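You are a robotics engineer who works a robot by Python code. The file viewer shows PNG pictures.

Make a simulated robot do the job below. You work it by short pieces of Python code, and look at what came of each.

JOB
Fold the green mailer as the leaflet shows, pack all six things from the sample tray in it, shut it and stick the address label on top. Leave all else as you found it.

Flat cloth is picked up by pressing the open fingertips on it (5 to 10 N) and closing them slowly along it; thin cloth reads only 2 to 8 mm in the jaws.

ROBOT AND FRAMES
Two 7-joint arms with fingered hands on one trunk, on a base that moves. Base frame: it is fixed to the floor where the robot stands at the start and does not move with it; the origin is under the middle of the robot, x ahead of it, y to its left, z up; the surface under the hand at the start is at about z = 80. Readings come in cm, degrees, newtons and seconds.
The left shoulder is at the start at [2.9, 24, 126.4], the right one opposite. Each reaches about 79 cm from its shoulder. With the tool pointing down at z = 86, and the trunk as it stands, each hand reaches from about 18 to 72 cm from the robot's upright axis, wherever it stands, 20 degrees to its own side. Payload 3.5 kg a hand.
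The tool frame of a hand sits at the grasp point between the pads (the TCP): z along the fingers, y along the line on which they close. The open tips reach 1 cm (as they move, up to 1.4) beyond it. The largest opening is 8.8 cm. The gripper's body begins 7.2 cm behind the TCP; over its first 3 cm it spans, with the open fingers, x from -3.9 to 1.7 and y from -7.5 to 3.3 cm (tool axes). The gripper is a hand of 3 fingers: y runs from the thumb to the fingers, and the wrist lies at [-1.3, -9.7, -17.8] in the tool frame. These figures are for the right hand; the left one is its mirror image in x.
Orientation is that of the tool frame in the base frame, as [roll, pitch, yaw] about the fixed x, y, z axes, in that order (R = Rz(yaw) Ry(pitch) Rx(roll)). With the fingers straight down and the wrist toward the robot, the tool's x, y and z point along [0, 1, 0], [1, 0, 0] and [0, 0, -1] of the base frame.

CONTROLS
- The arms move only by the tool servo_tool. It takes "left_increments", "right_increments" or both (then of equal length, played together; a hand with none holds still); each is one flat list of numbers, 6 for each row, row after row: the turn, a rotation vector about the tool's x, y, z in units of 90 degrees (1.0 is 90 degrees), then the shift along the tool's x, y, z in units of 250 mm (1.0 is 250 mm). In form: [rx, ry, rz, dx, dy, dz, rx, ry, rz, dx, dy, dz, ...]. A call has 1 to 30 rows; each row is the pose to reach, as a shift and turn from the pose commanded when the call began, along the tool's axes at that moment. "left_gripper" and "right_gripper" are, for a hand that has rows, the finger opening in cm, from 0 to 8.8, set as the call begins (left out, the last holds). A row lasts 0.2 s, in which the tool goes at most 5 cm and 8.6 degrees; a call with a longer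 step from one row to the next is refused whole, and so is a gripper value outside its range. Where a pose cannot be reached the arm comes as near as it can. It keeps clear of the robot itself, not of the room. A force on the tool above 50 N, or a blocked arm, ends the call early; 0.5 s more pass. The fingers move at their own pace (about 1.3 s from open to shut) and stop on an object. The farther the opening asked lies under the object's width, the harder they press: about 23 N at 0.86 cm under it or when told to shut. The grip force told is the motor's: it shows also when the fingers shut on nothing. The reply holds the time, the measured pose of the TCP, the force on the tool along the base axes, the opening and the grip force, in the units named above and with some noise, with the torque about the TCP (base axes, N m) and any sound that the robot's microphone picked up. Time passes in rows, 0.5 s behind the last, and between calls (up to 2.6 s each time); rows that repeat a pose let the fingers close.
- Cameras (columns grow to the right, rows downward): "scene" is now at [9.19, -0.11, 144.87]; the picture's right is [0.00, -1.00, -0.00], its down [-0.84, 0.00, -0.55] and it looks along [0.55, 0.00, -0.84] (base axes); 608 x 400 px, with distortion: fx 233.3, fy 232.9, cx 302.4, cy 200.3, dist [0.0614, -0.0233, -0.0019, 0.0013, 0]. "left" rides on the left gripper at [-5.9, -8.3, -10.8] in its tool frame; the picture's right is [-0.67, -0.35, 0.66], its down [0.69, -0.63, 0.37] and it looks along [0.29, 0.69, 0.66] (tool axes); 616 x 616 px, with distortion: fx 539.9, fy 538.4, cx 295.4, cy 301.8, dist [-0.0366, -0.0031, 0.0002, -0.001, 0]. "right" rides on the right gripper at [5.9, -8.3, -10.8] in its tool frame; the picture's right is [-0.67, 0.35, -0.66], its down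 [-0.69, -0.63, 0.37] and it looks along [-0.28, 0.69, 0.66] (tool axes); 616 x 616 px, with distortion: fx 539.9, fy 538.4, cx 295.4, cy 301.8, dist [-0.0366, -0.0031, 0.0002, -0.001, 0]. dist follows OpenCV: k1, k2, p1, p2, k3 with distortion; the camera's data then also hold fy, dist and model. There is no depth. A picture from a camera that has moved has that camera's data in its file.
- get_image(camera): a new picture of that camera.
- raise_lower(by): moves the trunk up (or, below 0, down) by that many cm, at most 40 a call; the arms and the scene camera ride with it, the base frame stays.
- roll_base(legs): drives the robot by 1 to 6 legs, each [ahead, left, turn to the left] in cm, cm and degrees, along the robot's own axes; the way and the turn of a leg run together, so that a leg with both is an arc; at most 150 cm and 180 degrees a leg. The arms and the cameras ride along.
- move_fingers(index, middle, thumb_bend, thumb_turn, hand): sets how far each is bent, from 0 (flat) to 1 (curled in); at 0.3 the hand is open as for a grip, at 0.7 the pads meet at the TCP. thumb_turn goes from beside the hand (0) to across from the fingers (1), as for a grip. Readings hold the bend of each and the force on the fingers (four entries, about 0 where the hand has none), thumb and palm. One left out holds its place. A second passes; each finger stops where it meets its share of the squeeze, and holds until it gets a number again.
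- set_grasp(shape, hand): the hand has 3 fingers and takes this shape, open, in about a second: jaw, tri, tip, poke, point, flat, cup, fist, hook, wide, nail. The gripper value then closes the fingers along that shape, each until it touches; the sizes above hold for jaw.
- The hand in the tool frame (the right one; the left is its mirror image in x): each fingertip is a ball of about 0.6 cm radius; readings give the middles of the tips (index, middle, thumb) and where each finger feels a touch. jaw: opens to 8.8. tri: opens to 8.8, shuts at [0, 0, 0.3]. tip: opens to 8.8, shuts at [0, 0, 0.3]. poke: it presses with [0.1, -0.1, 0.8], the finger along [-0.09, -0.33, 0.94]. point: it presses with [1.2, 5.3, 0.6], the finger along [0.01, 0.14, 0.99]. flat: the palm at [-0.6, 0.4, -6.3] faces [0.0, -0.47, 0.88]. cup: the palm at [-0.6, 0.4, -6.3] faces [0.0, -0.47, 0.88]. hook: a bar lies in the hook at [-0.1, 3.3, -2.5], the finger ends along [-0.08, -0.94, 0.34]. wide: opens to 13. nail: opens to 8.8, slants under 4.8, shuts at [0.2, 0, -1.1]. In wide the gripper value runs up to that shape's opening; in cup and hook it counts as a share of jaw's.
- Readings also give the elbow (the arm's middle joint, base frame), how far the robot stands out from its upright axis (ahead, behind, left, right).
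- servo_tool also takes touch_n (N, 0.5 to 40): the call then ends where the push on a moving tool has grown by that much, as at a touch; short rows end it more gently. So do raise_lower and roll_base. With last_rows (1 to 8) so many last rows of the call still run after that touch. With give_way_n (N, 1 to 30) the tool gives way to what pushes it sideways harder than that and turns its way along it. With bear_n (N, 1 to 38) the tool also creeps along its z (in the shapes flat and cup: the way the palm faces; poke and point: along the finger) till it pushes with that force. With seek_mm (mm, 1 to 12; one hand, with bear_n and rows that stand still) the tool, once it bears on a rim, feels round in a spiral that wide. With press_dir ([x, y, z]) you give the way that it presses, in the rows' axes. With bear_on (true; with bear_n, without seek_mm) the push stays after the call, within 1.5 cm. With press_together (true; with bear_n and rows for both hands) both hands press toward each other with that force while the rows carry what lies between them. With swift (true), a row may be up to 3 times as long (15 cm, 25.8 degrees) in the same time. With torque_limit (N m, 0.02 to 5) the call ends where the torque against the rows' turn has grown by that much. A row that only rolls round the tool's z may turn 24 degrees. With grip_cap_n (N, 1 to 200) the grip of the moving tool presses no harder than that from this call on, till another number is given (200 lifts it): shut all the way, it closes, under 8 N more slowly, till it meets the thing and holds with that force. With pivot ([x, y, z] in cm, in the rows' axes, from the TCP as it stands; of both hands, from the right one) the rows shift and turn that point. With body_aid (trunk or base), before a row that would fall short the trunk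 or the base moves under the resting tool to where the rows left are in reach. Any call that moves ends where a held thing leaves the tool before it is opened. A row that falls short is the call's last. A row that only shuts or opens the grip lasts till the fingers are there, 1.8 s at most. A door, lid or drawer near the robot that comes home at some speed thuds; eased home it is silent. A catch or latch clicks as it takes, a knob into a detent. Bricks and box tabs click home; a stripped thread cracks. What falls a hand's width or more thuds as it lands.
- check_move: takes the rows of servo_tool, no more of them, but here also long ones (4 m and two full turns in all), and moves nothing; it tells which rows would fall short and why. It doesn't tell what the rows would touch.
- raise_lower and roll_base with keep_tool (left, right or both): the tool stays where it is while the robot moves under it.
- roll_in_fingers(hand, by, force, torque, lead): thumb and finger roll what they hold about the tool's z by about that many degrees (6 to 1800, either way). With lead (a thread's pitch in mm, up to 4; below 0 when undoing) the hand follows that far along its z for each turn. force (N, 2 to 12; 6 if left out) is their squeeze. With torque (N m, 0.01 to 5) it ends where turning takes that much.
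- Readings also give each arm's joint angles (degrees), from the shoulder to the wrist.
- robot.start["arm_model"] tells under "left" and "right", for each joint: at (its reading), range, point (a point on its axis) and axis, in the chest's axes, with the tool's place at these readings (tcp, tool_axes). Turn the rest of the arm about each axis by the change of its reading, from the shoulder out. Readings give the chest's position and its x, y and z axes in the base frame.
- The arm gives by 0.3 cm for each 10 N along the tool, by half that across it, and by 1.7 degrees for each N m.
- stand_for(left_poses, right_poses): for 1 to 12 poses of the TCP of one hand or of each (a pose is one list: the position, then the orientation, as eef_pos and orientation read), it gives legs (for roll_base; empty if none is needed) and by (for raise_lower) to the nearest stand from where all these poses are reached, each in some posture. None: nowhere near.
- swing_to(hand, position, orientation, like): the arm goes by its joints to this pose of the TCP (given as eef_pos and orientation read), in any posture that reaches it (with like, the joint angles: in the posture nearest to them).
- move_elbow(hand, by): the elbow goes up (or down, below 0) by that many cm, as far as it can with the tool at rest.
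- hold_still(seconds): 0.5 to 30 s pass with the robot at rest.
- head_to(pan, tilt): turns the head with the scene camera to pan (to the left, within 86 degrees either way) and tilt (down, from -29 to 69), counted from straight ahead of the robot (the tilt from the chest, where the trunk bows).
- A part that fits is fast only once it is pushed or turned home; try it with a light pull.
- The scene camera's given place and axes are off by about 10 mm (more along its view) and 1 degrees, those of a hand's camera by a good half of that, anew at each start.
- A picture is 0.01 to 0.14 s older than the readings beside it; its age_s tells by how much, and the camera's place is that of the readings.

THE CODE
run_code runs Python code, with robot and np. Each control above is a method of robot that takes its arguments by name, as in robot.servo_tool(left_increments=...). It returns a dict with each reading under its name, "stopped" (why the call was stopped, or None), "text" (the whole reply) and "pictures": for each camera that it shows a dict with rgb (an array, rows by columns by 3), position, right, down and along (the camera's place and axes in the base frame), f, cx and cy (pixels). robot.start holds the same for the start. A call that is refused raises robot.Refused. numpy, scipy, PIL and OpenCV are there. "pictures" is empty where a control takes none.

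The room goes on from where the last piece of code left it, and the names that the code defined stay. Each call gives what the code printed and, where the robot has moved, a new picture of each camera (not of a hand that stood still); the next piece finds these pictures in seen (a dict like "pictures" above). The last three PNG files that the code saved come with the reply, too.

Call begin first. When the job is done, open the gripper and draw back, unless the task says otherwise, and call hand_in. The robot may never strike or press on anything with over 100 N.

Request:
begin()

```text
The code runs in /workdir/runs/start0.
time_s: 0.0
left_eef_pos: [38.51, 12.25, 103.98]
left_orientation: [-179.9, 0.0, 90.1]
left_contact_force: [0.9, -0.6, 0.4]
left_moment: [0.0, 0.03, -0.02]
left_grip_width: 8.76
left_finger_force: 0.0
left_shape: jaw
left_bend: [0.3, 0.3, 0.3, 0.97]
left_finger forces: [0.1, 0.0, 0.0, 0.1, 0.0, 0.1]
left_fingertips: [[-0.54, 4.99, 0.16], [0.97, 4.94, 0.31], [0.03, -5.01, 0.03]]
left_joint angles: [22.0, 4.0, -19.4, 134.0, 63.7, -158.8, 92.3]
left_elbow: [15.31, 24.21, 98.8]
right_eef_pos: [42.82, -31.65, 102.6]
right_orientation: [-179.9, 0.0, 90.1]
right_contact_force: [-0.4, 0.0, 0.1]
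right_moment: [-0.02, 0.01, -0.01]
right_grip_width: 8.75
right_finger_force: 0.1
right_shape: jaw
right_bend: [0.3, 0.3, 0.3, 0.97]
right_finger forces: [0.1, 0.1, 0.0, 0.0, 0.1, 0.0]
right_fingertips: [[0.51, 4.89, 0.19], [-1.01, 4.97, 0.35], [0.04, -5.07, 0.1]]
right_joint angles: [14.9, 30.8, 7.1, 125.4, 72.1, -123.7, 58.7]
right_elbow: [11.97, -39.43, 102.2]
trunk travel left (down, up): [-33.9, 11.6]
robot x, y, heading: [-0.11, 0.23, -0.1]
stands out: [49.2, 23.0, 30.9, 46.3]
chest position: [-1.64, -0.16, 126.4]
chest axes: [[0.9992, 0.0, -0.0389], [0.0, 1.0, 0.0008], [0.0389, -0.0008, 0.9992]]
head pan, tilt: [0.0, 54.5]
at 0 s; pictures: scene, right, left
```

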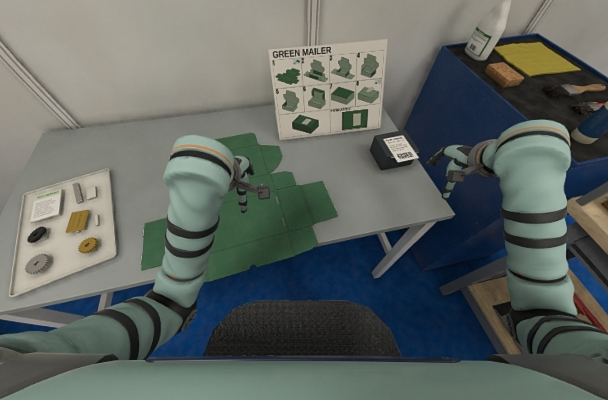

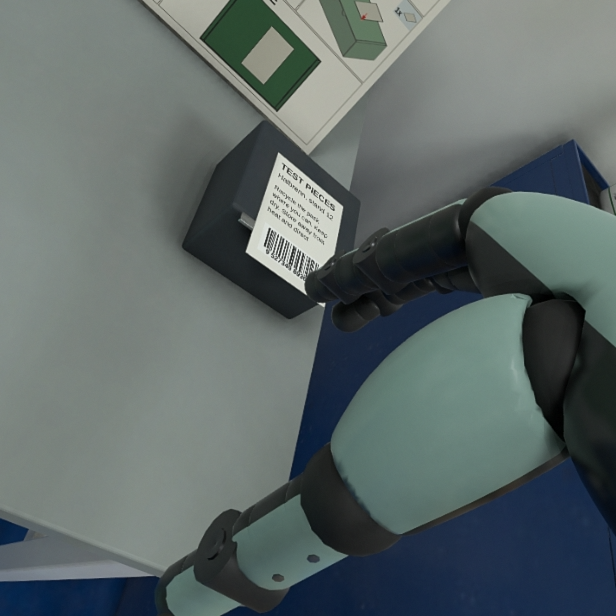

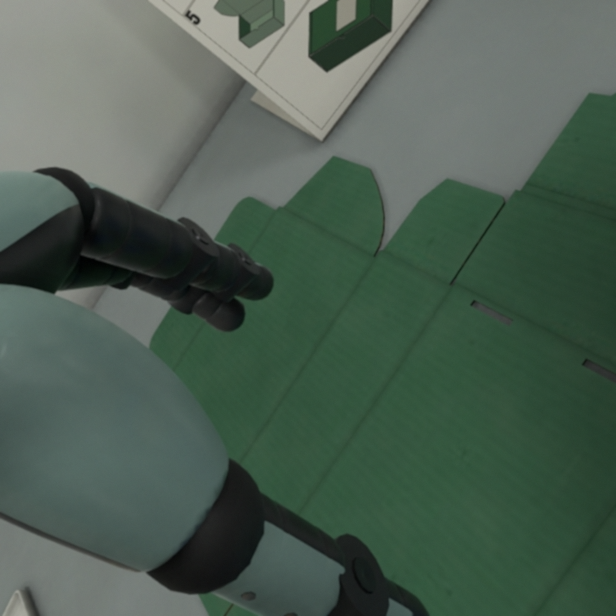

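```python
import numpy as np, cv2
from PIL import Image
print(robot.start.keys())
print(robot.start['arm_model'])
for k,p in robot.start['pictures'].items():
    print(k,{a:(b if a!='rgb' else b.shape) for a,b in p.items()})
im=Image.fromarray(robot.start['pictures']['scene']['rgb'])
im.resize((1824,1200),Image.LANCZOS).save('scene0.png')
im.crop((255,25,405,150)).resize((1200,1000),Image.LANCZOS).save('leaf0.png')
print([m for m in dir(robot) if not m.startswith('_')])
```

```text
dict_keys(['stopped', 'text', 'time_s', 'left_eef_pos', 'left_orientation', 'left_contact_force', 'left_moment', 'left_grip_width', 'left_finger_force', 'left_shape', 'left_bend', 'left_finger forces', 'left_fingertips', 'left_joint angles', 'left_elbow', 'right_eef_pos', 'right_orientation', 'right_contact_force', 'right_moment', 'right_grip_width', 'right_finger_force', 'right_shape', 'right_bend', 'right_finger forces', 'right_fingertips', 'right_joint angles', 'right_elbow', 'trunk travel left (down, up)', 'robot x, y, heading', 'stands out', 'chest position', 'chest axes', 'head pan, tilt', 'pictures', 'arm_model'])
{'left': {'at': [21.99, 3.99, -19.43, 134.01, 63.69, -158.85, 92.34], 'range': [[-66.0, 170.0], [-23.0, 147.0], [-147.0, 147.0], [2.0, 144.0], [-164.0, 164.0], [-164.0, 164.0], [-172.0, 172.0]], 'point': [[3.8, 17.4, 0.1], [4.55, 24.1, 0.23], [7.85, 24.53, -8.16], [18.01, 24.28, -26.85], [23.71, 20.35, -20.21], [30.58, 13.63, -3.32], [34.06, 13.63, -7.58]], 'axis': [[0.0004, -0.9556, -0.2948], [0.9267, -0.1104, 0.3593], [-0.3661, -0.0479, 0.9294], [-0.3888, -0.8995, -0.1995], [-0.3538, 0.3456, -0.8691], [-0.9865, 0.0351, -0.16], [-0.6326, 0.0005, 0.7745]], 'slides': [False, False, False, False, False, False, False], 'tcp': [40.96, 12.35, -20.71], 'tool_axes': [[-0.0001, 1.0,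 -0.0008], [0.9992, 0.0001, 0.0391], [0.0391, -0.0008, -0.9992]]}, 'right': {'at': [14.86, 30.84, 7.1, 125.37, 72.07, -123.67, 58.68], 'range': [[-66.0, 170.0], [-23.0, 147.0], [-147.0, 147.0], [2.0, 144.0], [-164.0, 164.0], [-164.0, 164.0], [-172.0, 172.0]], 'point': [[3.8, -17.2, 0.13], [4.31, -23.92, 0.2], [6.57, -28.47, -7.27], [14.6, -39.18, -23.81], [22.55, -37.98, -18.58], [34.81, -32.8, -4.41], [38.29, -32.81, -8.67]], 'axis': [[-0.0005, -0.9551, 0.2963], [-0.9662, -0.076, -0.2464], [0.2505, -0.5036, -0.8268], [-0.1802, -0.8634, 0.4713], [0.6307, 0.2663, 0.7289], [0.8893, -0.4501, 0.0811], [0.6327, -0.0006, -0.7744]], 'slides': [False, False, False, False, False, False, False], 'tcp': [45.19, -31.55, -21.8], 'tool_axes': [[0.0001, 1.0, -0.0007], [0.9992, 0.0, 0.0393], [0.0393, -0.0007, -0.9992]]}}
scene {'position': array([ 9.1900e+00, -1.1000e-01,  1.4487e+02]), 'right': array([ 3.e-04, -1.e+00, -8.e-04]), 'down': array([-8.363e-01,  2.000e-04, -5.483e-01]), 'along': array([ 5.483e-01,  8.000e-04, -8.363e-01]), 'f': 233.3, 'cx': 302.4, 'cy': 200.3, 'fy': 232.9, 'dist': array([ 0.0614, -0.0233, -0.0019,  0.0013,  0.    ]), 'model': 'radial', 'age_s': 0.124, 'rgb': (400, 608, 3)}
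right {'position': array([ 34.52, -25.87, 113.45]), 'right': array([ 0.3494, -0.6706,  0.6543]), 'down': array([-0.6301, -0.685 , -0.3657]), 'along': array([ 0.6935, -0.2845, -0.6619]), 'f': 539.9, 'cx': 295.4, 'cy': 301.8, 'fy': 538.4, 'dist': array([-0.0366, -0.0031,  0.0002, -0.001 ,  0.    ]), 'model': 'radial', 'age_s': 0.113, 'rgb': (616, 616, 3)}
left {'position': array([ 30.32,   6.43, 114.74]), 'right': array([-0.3505, -0.6704, -0.6541]), 'down': array([-0.63  ,  0.6855, -0.3649]), 'along': array([ 0.693 ,  0.2843, -0.6626]), 'f': 539.9, 'cx': 295.4, 'cy': 301.8, 'fy': 538.4, 'dist': array([-0.0366, -0.0031,  0.0002, -0.001 ,  0.    ]), 'model': 'radial', 'age_s': 0.107, 'rgb': (616, 616, 3)}
['Refused', 'start']
at 0 s; pictures: scene0.png, leaf0.png
```

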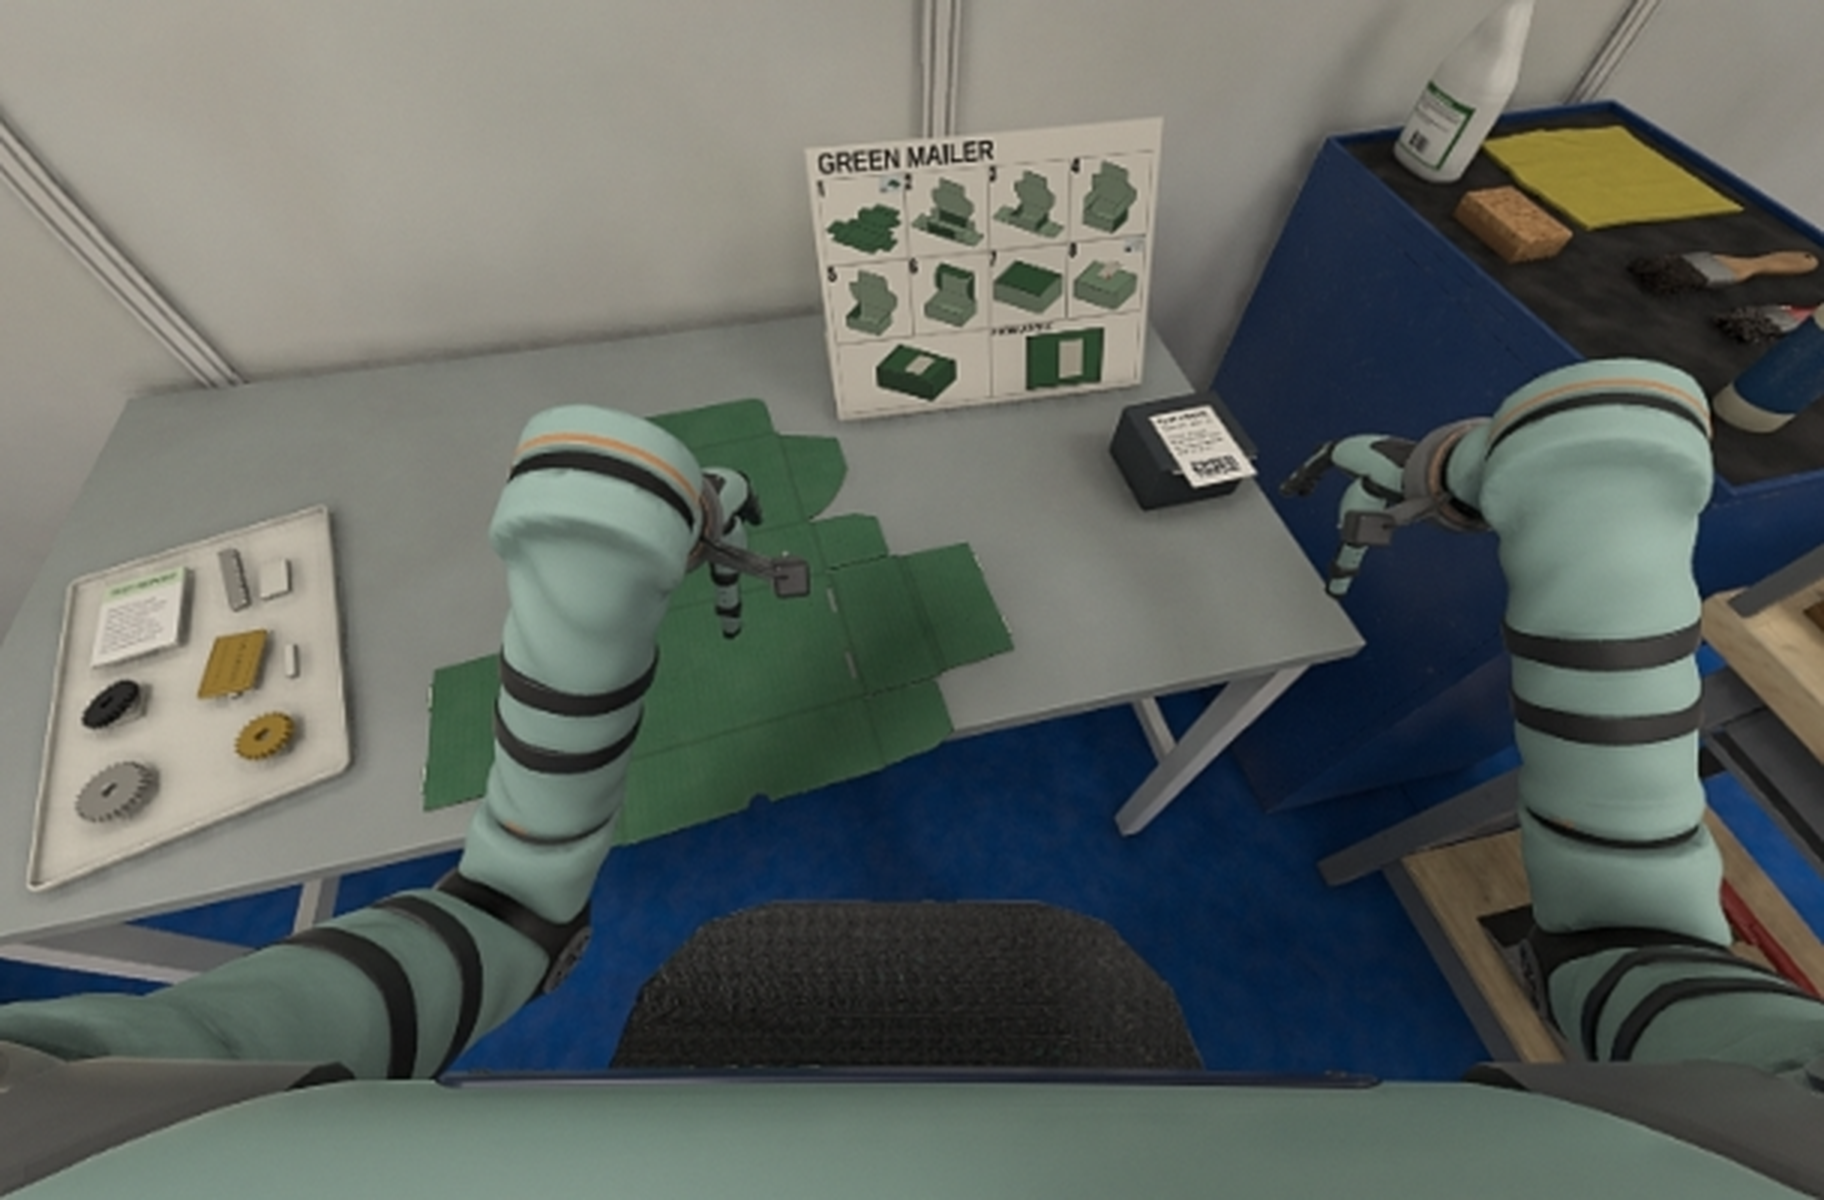

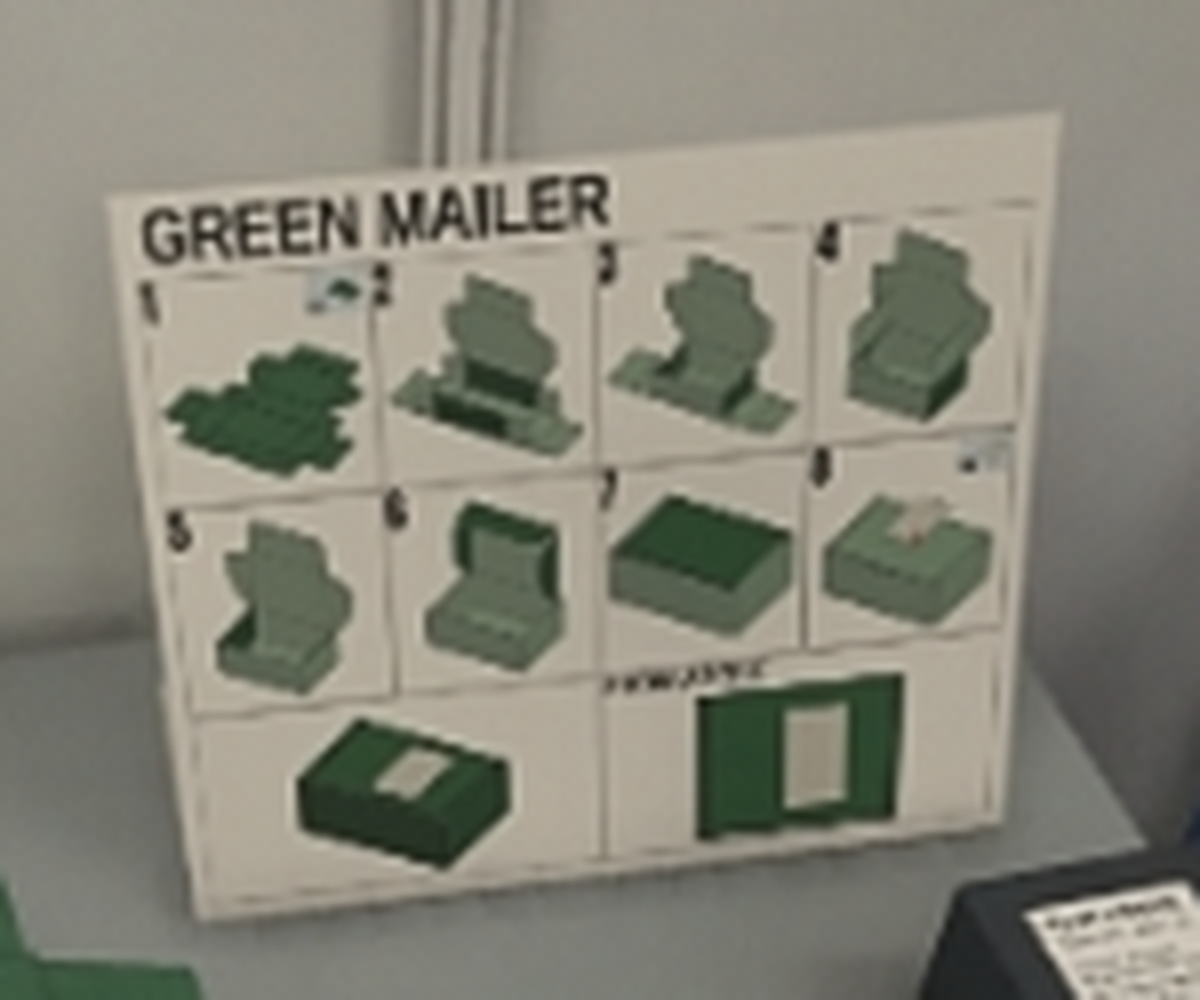

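```python
from scipy.spatial.transform import Rotation as Rot, Slerp
S={'last':robot.start}
def Rof(o): return Rot.from_euler('xyz',o,degrees=True).as_matrix()
def eul(R): return Rot.from_matrix(R).as_euler('xyz',degrees=True)
CMD={h:(np.array(robot.start[h+'_eef_pos'],float),Rof(robot.start[h+'_orientation'])) for h in ('left','right')}
def upd(r):
    S['last']=r
    return r
def meas(h,r=None):
    r=r or S['last']
    return np.array(r[h+'_eef_pos'],float),Rof(r[h+'_orientation'])
def K(p): return np.array([[p['f'],0,p['cx']],[0,p.get('fy',p['f']),p['cy']],[0,0,1.]])
def Rc(p): return np.array([p['right'],p['down'],p['along']]).T
def ray(p,uv):
    uv=np.array(uv,float).reshape(-1,1,2)
    n=cv2.undistortPoints(uv,K(p),np.array(p['dist'],float)).reshape(-1,2)
    d=np.c_[n,np.ones(len(n))]@Rc(p).T
    return d/np.linalg.norm(d,axis=1,keepdims=True)
def onz(p,uv,z=80.):
    d=ray(p,uv); c=np.array(p['position'])
    t=(z-c[2])/d[:,2]
    o=c+d*t[:,None]
    return o if len(o)>1 else o[0]
def proj(p,X):
    X=np.array(X,float).reshape(-1,3)
    Xc=(X-np.array(p['position']))@Rc(p)
    uv,_=cv2.projectPoints(Xc,np.zeros(3),np.zeros(3),K(p),np.array(p['dist'],float))
    return uv.reshape(-1,2)
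def tri(obs):
    A=np.zeros((3,3));b=np.zeros(3)
    for p,uv in obs:
        d=ray(p,uv)[0];c=np.array(p['position'])
        M=np.eye(3)-np.outer(d,d);A+=M;b+=M@c
    X=np.linalg.solve(A,b)
    return X,[np.round(proj(p,X)[0]-np.array(uv),1) for p,uv in obs]
np.set_printoptions(precision=2,suppress=True,linewidth=160)
p=robot.start['pictures']['scene']
for n,uv in dict(tabFR=(1363,645),tabBL=(133,398),tabFL=(0,945),leafL=(838,419),leafR=(1141,385),mFR=(952,735),mR1=(1013,648),mR2=(968,544),mL1=(424,810),mL2=(435,670),mTop=(765,400),tray1=(325,507),tray2=(350,768),tray3=(28,888),tray4=(70,580),disp=(1143,510)).items():
    print(n,onz(p,np.array(uv)/3-0.33))
```

```text
tabFR [ 46.26 -47.38  80.  ]
tabBL [ 83.42 101.46  80.  ]
tabFL [17.82 74.51 80.  ]
leafL [80.83  9.3  80.  ]
leafR [ 87.2  -31.85  80.  ]
mFR [36.03 -4.36 80.  ]
mR1 [ 45.86 -11.16  80.  ]
mR2 [59.83 -7.04 80.  ]
mL1 [28.99 44.02 80.  ]
mL2 [43.32 48.34 80.  ]
mTop [84.45 19.37 80.  ]
tray1 [65.01 68.77 80.  ]
tray2 [33.   52.28 80.  ]
tray3 [22.36 74.96 80.  ]
tray4 [54.37 91.38 80.  ]
disp [ 64.91 -28.22  80.  ]
at 0 s; pictures: none, as the robot has not moved
```

```python
def rows_for(p0,R0,way,step=3.0,astep=7.0):
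    # way: list of (p,R); returns list of abs poses
    out=[];p,R=p0,R0
    for q,Q in way:
        q=np.array(q,float)
        ang=np.degrees(np.linalg.norm(Rot.from_matrix(R.T@Q).as_rotvec()))
        n=max(1,int(np.ceil(max(np.linalg.norm(q-p)/step,ang/astep)-1e-9)))
        rv=Rot.from_matrix(R.T@Q).as_rotvec()
        for i in range(1,n+1):
            out.append((p+(q-p)*i/n,R@Rot.from_rotvec(rv*i/n).as_matrix()))
        p,R=q,Q
    return out
def enc(p0,R0,poses):
    o=[]
    for p,R in poses:
        o+=list(Rot.from_matrix(R0.T@R).as_rotvec()/(np.pi/2))+list(R0.T@(p-p0)/25.)
    return [float(x) for x in o]
def sync(h=None):
    for k in ([h] if h else ['left','right']): CMD[k]=meas(k)
def brief(r,hs=('left','right')):
    for h in hs:
        print(h[0].upper(),'pos',r[h+'_eef_pos'],'ori',r[h+'_orientation'],'F',r[h+'_contact_force'],'w',r[h+'_grip_width'],'gf',r[h+'_finger_force'])
    if r['stopped']: print('STOPPED:',r['stopped'])
    for l in r['text'].split('\n'):
        if any(w in l.lower() for w in ('sound','heard','click','thud','short','microph')): print('  >>',l)
def play(L=None,R=None,lg=None,rg=None,quiet=False,**kw):
    # L,R lists of absolute poses
    n=max(len(L or []),len(R or []))
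    P={}
    for h,W in (('left',L),('right',R)):
        if W: P[h]=list(W)+[W[-1]]*(n-len(W))
    i=0
    while i<n:
        a={}
        for h in P:
            a[h+'_increments']=enc(*CMD[h],P[h][i:i+30])
        if i==0:
            if lg is not None: a['left_gripper']=float(lg)
            if rg is not None: a['right_gripper']=float(rg)
        r=upd(robot.servo_tool(**a,**kw))
        if r['stopped']:
            for h in P: sync(h)
            break
        for h in P:
            CMD[h]=P[h][min(i+30,n)-1]
            if 'bear_n' in kw or 'give_way_n' in kw or np.linalg.norm(meas(h)[0]-CMD[h][0])>1.5: sync(h)
        i+=30
    if not quiet: brief(r,list(P))
    return r
def go(h,p=None,R=None,g=None,step=3.0,astep=7.0,hold=0,via=None,**kw):
    p0,R0=CMD[h]
    p=p0 if p is None else np.array(p,float); R=R0 if R is None else R
    W=rows_for(p0,R0,(via or [])+[(p,R)],step,astep)
    W+= [W[-1]]*hold
    return play(L=W,lg=g,**kw) if h=='left' else play(R=W,rg=g,**kw)
def chk(h,way):
    p0,R0=CMD[h]
    r=robot.check_move(**{h+'_increments':enc(p0,R0,[(np.array(p,float),R) for p,R in way])})
    return r['text']
def pic(c):
    r=robot.get_image(camera=c)
    return r['pictures'][c]
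CAMT={'right':(np.array([5.9,-8.3,-10.8]),np.array([[-0.67,0.35,-0.66],[-0.69,-0.63,0.37],[-0.28,0.69,0.66]]).T),
      'left':(np.array([-5.9,-8.3,-10.8]),np.array([[-0.67,-0.35,0.66],[0.69,-0.63,0.37],[0.29,0.69,0.66]]).T)}
def upright(p,name,scale=1.6,look=None,f=None,size=(1000,1000),up=(0,0,1)):
    # re-render from same centre, upright virtual camera
    a=np.array(p['along']) if look is None else np.array(look,float)-np.array(p['position'])
    a=a/np.linalg.norm(a); rr=np.cross(a,up); rr/=np.linalg.norm(rr); dd=np.cross(a,rr)
    f=f or p['f']*scale
    W,H=size
    u,v=np.meshgrid(np.arange(W)-W/2,np.arange(H)-H/2)
    D=a[None,None]*f+u[...,None]*rr+v[...,None]*dd
    uv=projf(p,D.reshape(-1,3)+np.array(p['position'])).reshape(H,W,2).astype(np.float32)
    im=cv2.remap(p['rgb'],uv[...,0],uv[...,1],cv2.INTER_CUBIC)
    if name: Image.fromarray(im).save(name)
    return dict(rgb=im,position=np.array(p['position']),right=rr,down=dd,along=a,f=f,fy=f,cx=W/2,cy=H/2,dist=np.zeros(5))
def projf(p,X):
    Xc=(X-np.array(p['position']))@Rc(p)
    z=np.maximum(Xc[:,2],1e-6); x=Xc[:,0]/z;y=Xc[:,1]/z
    k1,k2,p1,p2,k3=p['dist']; r2=x*x+y*y
    bad=(r2>2.6)|(Xc[:,2]<=0)
    s=1+k1*r2+k2*r2*r2
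    u=(x*s+2*p1*x*y+p2*(r2+2*x*x))*p['f']+p['cx']; v=(y*s+p1*(r2+2*y*y)+2*p2*x*y)*p.get('fy',p['f'])+p['cy']
    u[bad]=-100;v[bad]=-100
    return np.c_[u,v]
Rdown=Rof([180,0,90])
def Rx(a): return Rot.from_euler('x',a,degrees=True).as_matrix()
def Ry(a): return Rot.from_euler('y',a,degrees=True).as_matrix()
def Rz(a): return Rot.from_euler('z',a,degrees=True).as_matrix()
Rt=Ry(-15)@Rz(0)@Rdown
print(Rt@CAMT['right'][1][:,2])
print(chk('right',[([58,-14,108],Rt)]))
```

```text
[ 0.84 -0.28 -0.46]
every row is in reach
right fingertips at the last pose, as now bent (base frame): [[62.7, -13.5, 109.3], [62.8, -14.9, 109.2], [53.1, -14.0, 106.8]]
at 0 s; pictures: scene
```

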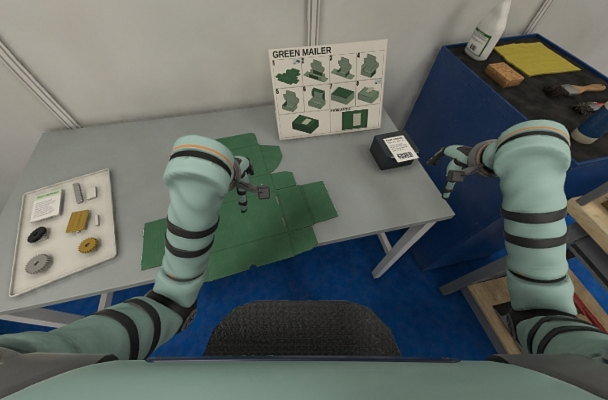

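```python
Rt=Rz(22)@Ry(-8)@Rdown
r=go('right',[58,-20,103],Rt)
p=pic('right')
v=upright(p,'leaf1.png',look=[87,-11,94],f=1100,size=(1400,1100))
```

```text
R pos [58.14, -20.08, 102.98] ori [172.1, -0.1, 111.9] F [0.7, -0.2, 0.7] w 8.75 gf 0.1
at 2 s; pictures: scene, right, leaf1.png
```

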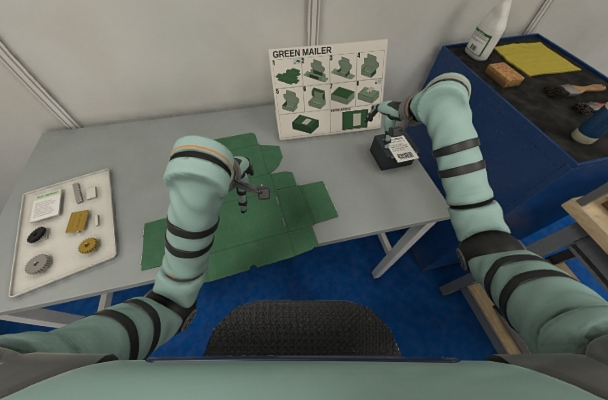

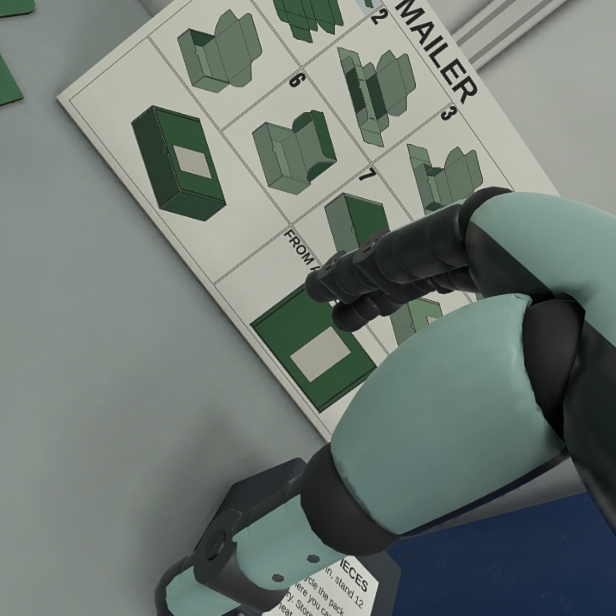

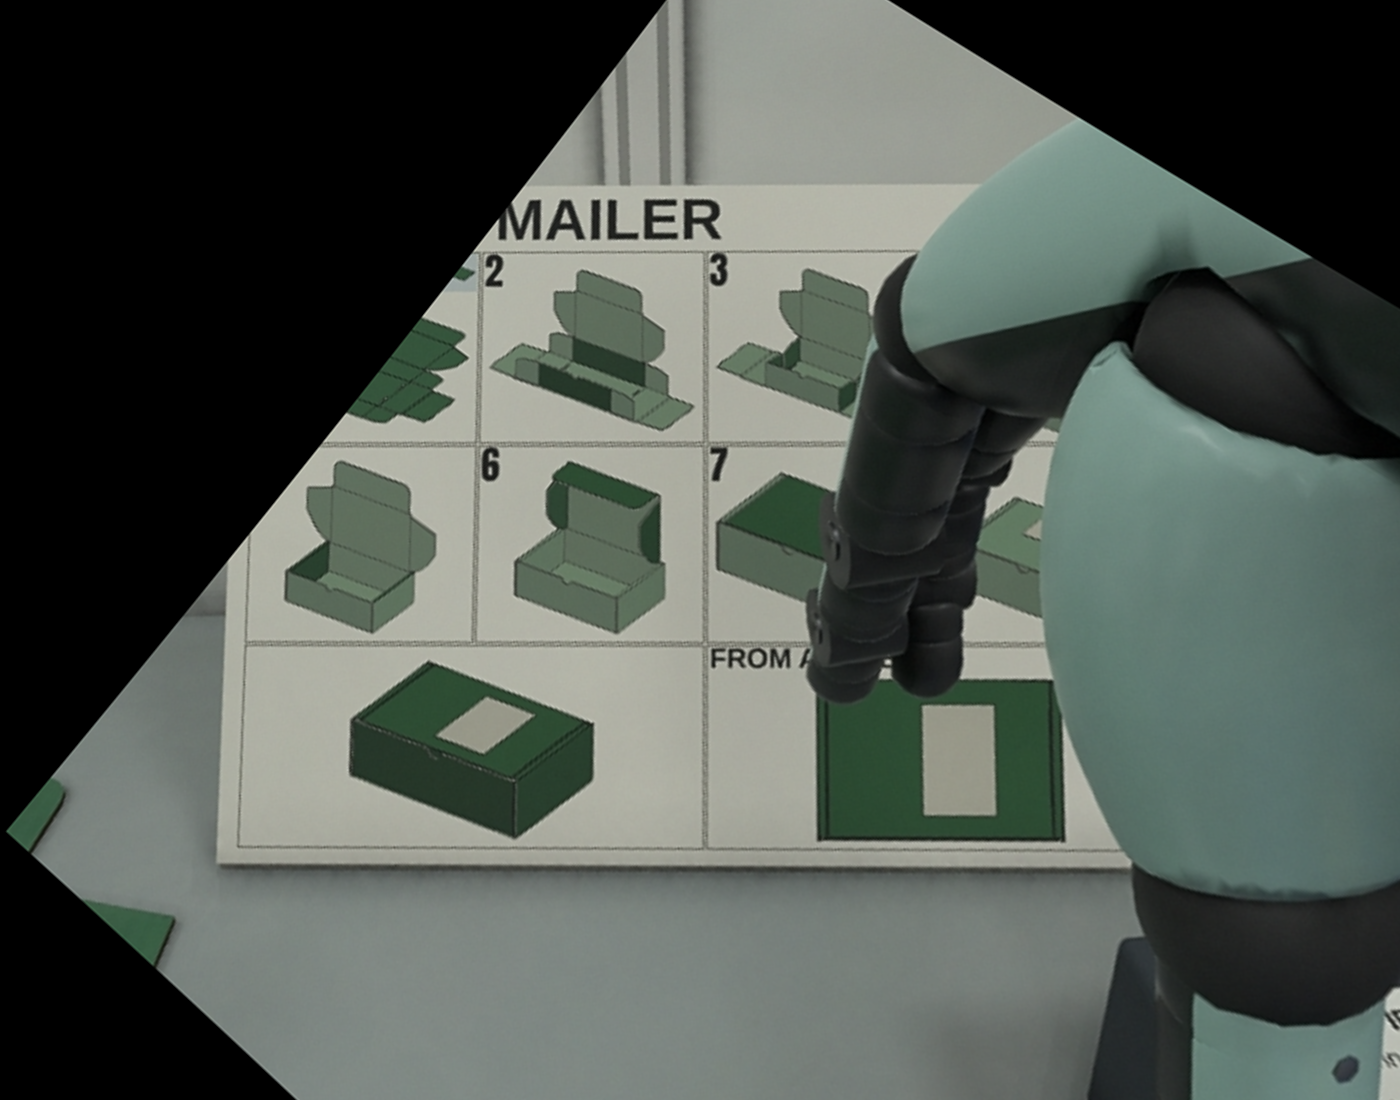

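```python
r=upd(robot.set_grasp(shape='flat',hand='right'))
print(r['right_fingertips'],r['right_bend'])
Rt=Rz(22)@Ry(-18)@Rdown
r=go('right',[66,-24,101],Rt)
p=pic('right'); LF=[p]
v=upright(p,'leaf2.png',look=[88,-19,97],f=1000,size=(1400,1100))
```

```text
[[0.92, 7.96, -1.92], [-0.9, 8.61, -1.2], [4.18, 4.11, -3.72]] [0.0, 0.03, 0.33, 0.12]
R pos [66.02, -24.11, 101.14] ori [162.0, 0.3, 111.7] F [0.5, -0.7, 0.3] w 0.01 gf 0.1
at 5 s; pictures: scene, right, leaf2.png
```

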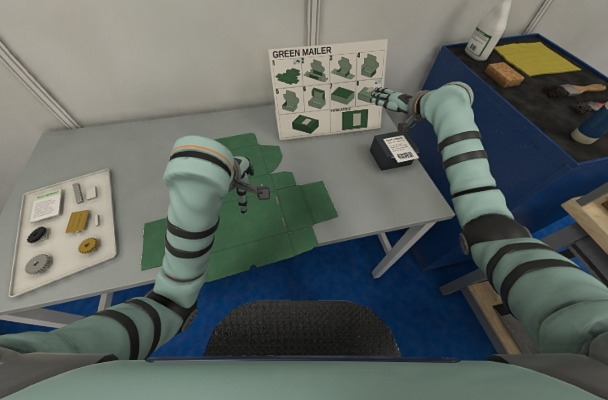

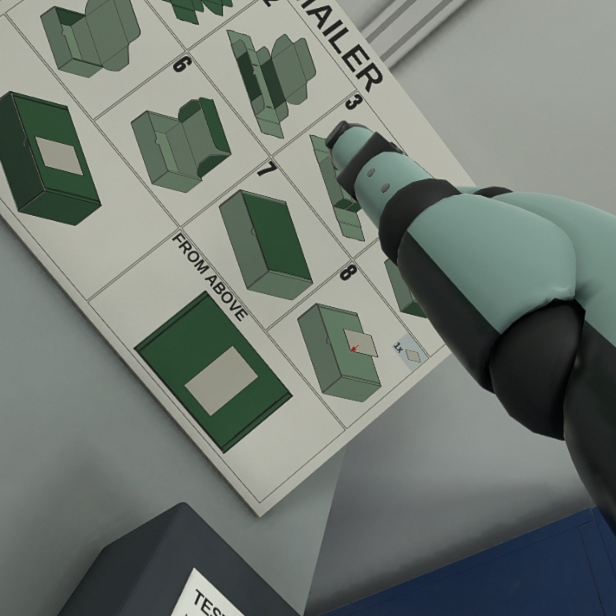

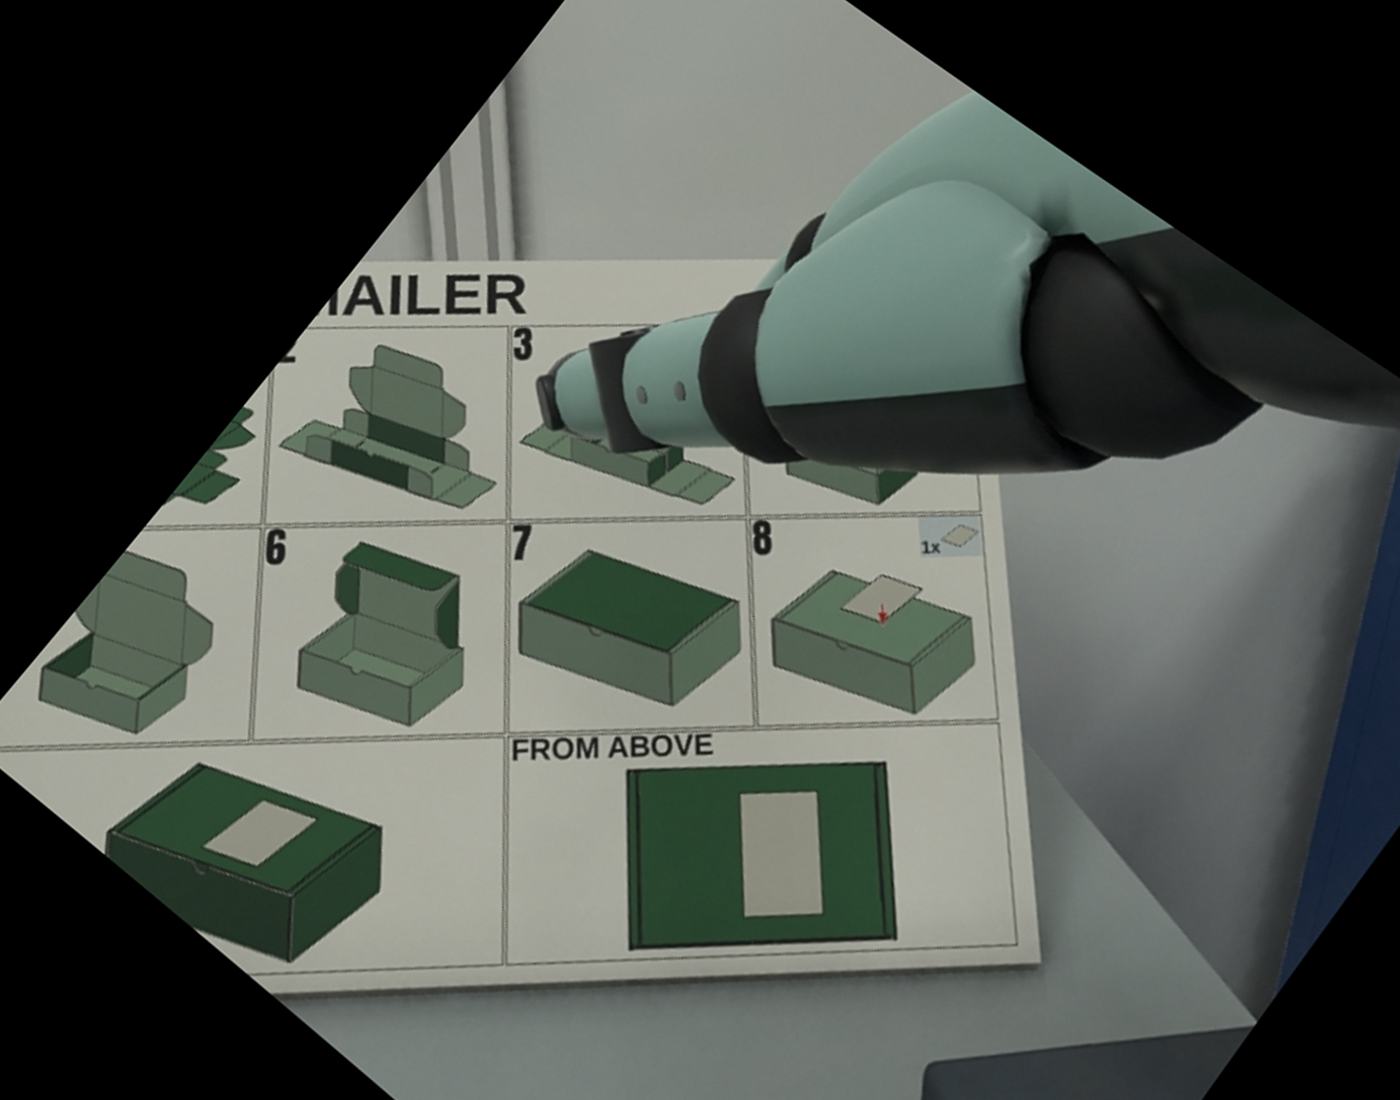

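```python
Rt=Rz(22)@Ry(-18)@Rdown
r=go('right',[70,-22,109],Rt)
p=pic('right'); LF.append(p)
v=upright(p,'leaf3.png',look=[88,-17,100],f=1300,size=(1500,900))
r=go('right',[66,-7,108],Rt)
p=pic('right'); LF.append(p)
v=upright(p,'leaf4.png',look=[85,-2,100],f=1300,size=(1500,900))
```

```text
R pos [70.07, -22.02, 109.25] ori [162.0, 0.3, 111.7] F [0.0, 0.0, 0.2] w 0.01 gf 0.1
R pos [66.1, -7.24, 108.23] ori [162.0, 0.3, 111.7] F [-0.5, -0.3, 0.9] w 0.01 gf 0.1
at 8 s; pictures: scene, right, leaf3.png, leaf4.png
```

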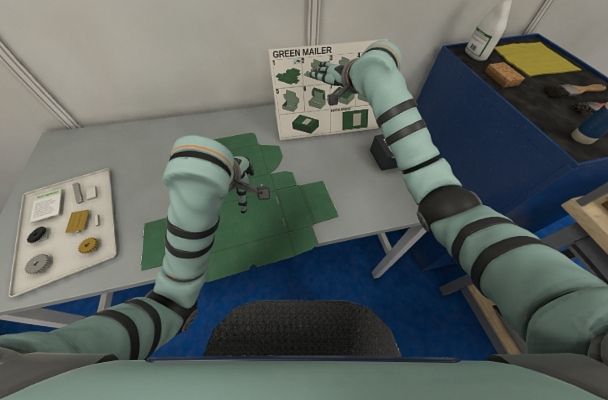

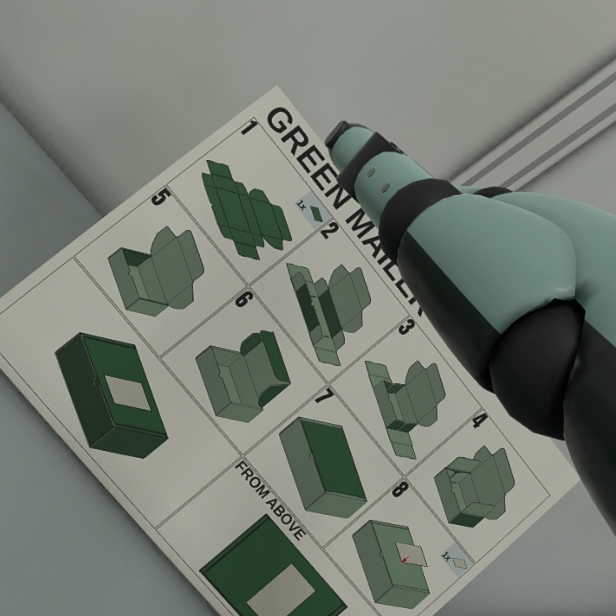

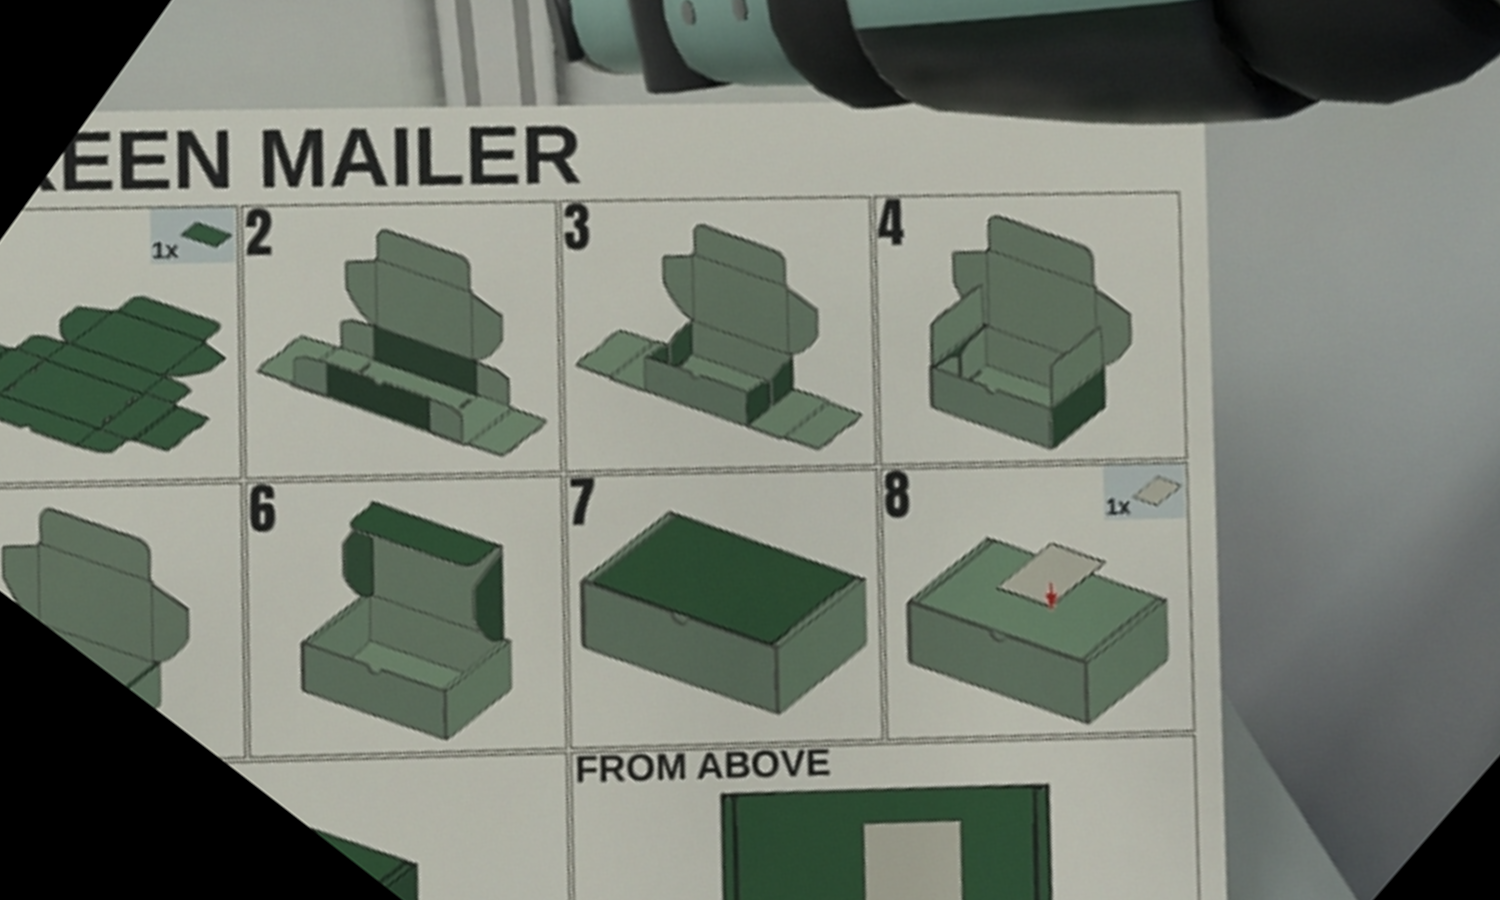

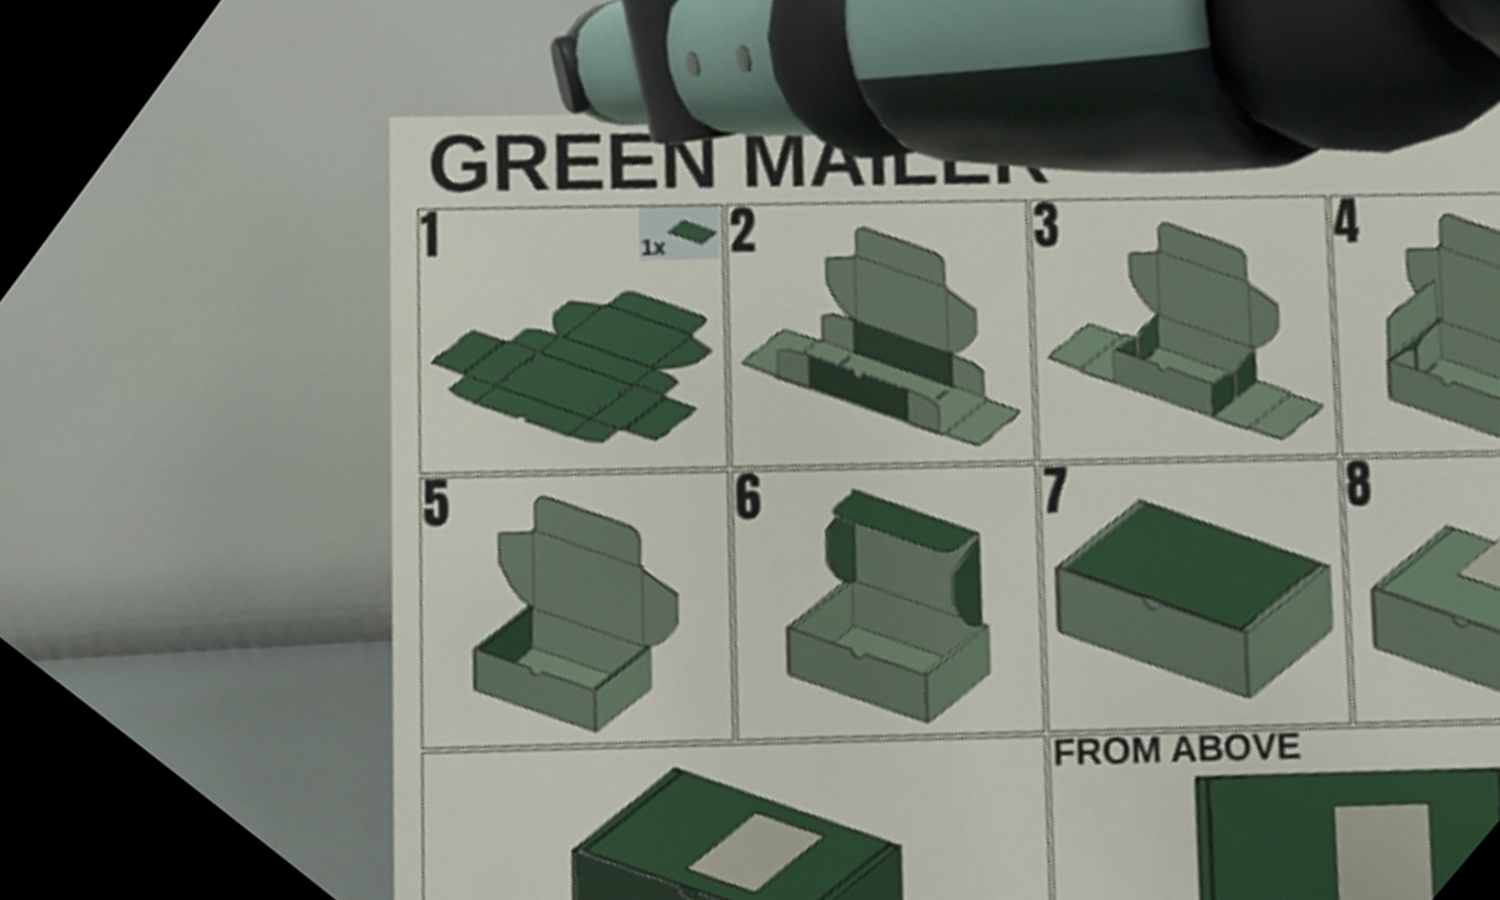

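```python
r=go('right',[45,-28,105],Rdown)
r=upd(robot.set_grasp(shape='flat',hand='left'))
r=go('left',[32,52,104],Rz(20)@Rdown)
SC0=pic('scene')
def ortho(p,name,c,ang,ext,z=80.,res=0.05,grid=5):
    # top view, up = table's depth direction
    ex=np.array([np.cos(np.radians(ang)),np.sin(np.radians(ang)),0]);ey=np.array([-ex[1],ex[0],0])
    (a0,a1),(b0,b1)=ext   # a along ex, b along ey
    H=int((a1-a0)/res);W=int((b1-b0)/res)
    b,a=np.meshgrid(b1-np.arange(W)*res,a1-np.arange(H)*res)
    X=np.array([c[0],c[1],z])+a[...,None]*ex+b[...,None]*ey
    uv=projf(p,X.reshape(-1,3)).reshape(H,W,2).astype(np.float32)
    im=cv2.remap(p['rgb'],uv[...,0],uv[...,1],cv2.INTER_CUBIC)
    im=np.clip((im/255.)**0.75*255,0,255).astype(np.uint8)
    if grid:
        for t in np.arange(np.ceil(a0/grid)*grid,a1+1e-6,grid):
            y=int(round((a1-t)/res)); cv2.putText(im,'%g'%t,(2,y+4),0,0.45,(255,255,0),1)
            for s in np.arange(np.ceil(b0/grid)*grid,b1+1e-6,grid):
                x=int(round((b1-s)/res)); cv2.drawMarker(im,(x,y),(255,0,0),cv2.MARKER_CROSS,7,1)
        for s in np.arange(np.ceil(b0/grid)*grid,b1+1e-6,grid):
            x=int(round((b1-s)/res)); cv2.putText(im,'%g'%s,(x-8,12),0,0.45,(255,255,0),1)
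    if name: Image.fromarray(im).save(name)
    return im
_=ortho(SC0,'o.png',(48,18),13,((-25,45),(-40,40)),res=0.06)
```

```text
R pos [44.84, -28.02, 105.15] ori [179.8, -0.1, 90.2] F [-0.7, -0.6, 0.5] w 0.01 gf 0.1
L pos [32.15, 52.18, 104.02] ori [-179.9, 0.3, 109.9] F [0.3, 0.5, -0.2] w 0.01 gf 0.1
at 15 s; pictures: scene, right, left, o.png
```

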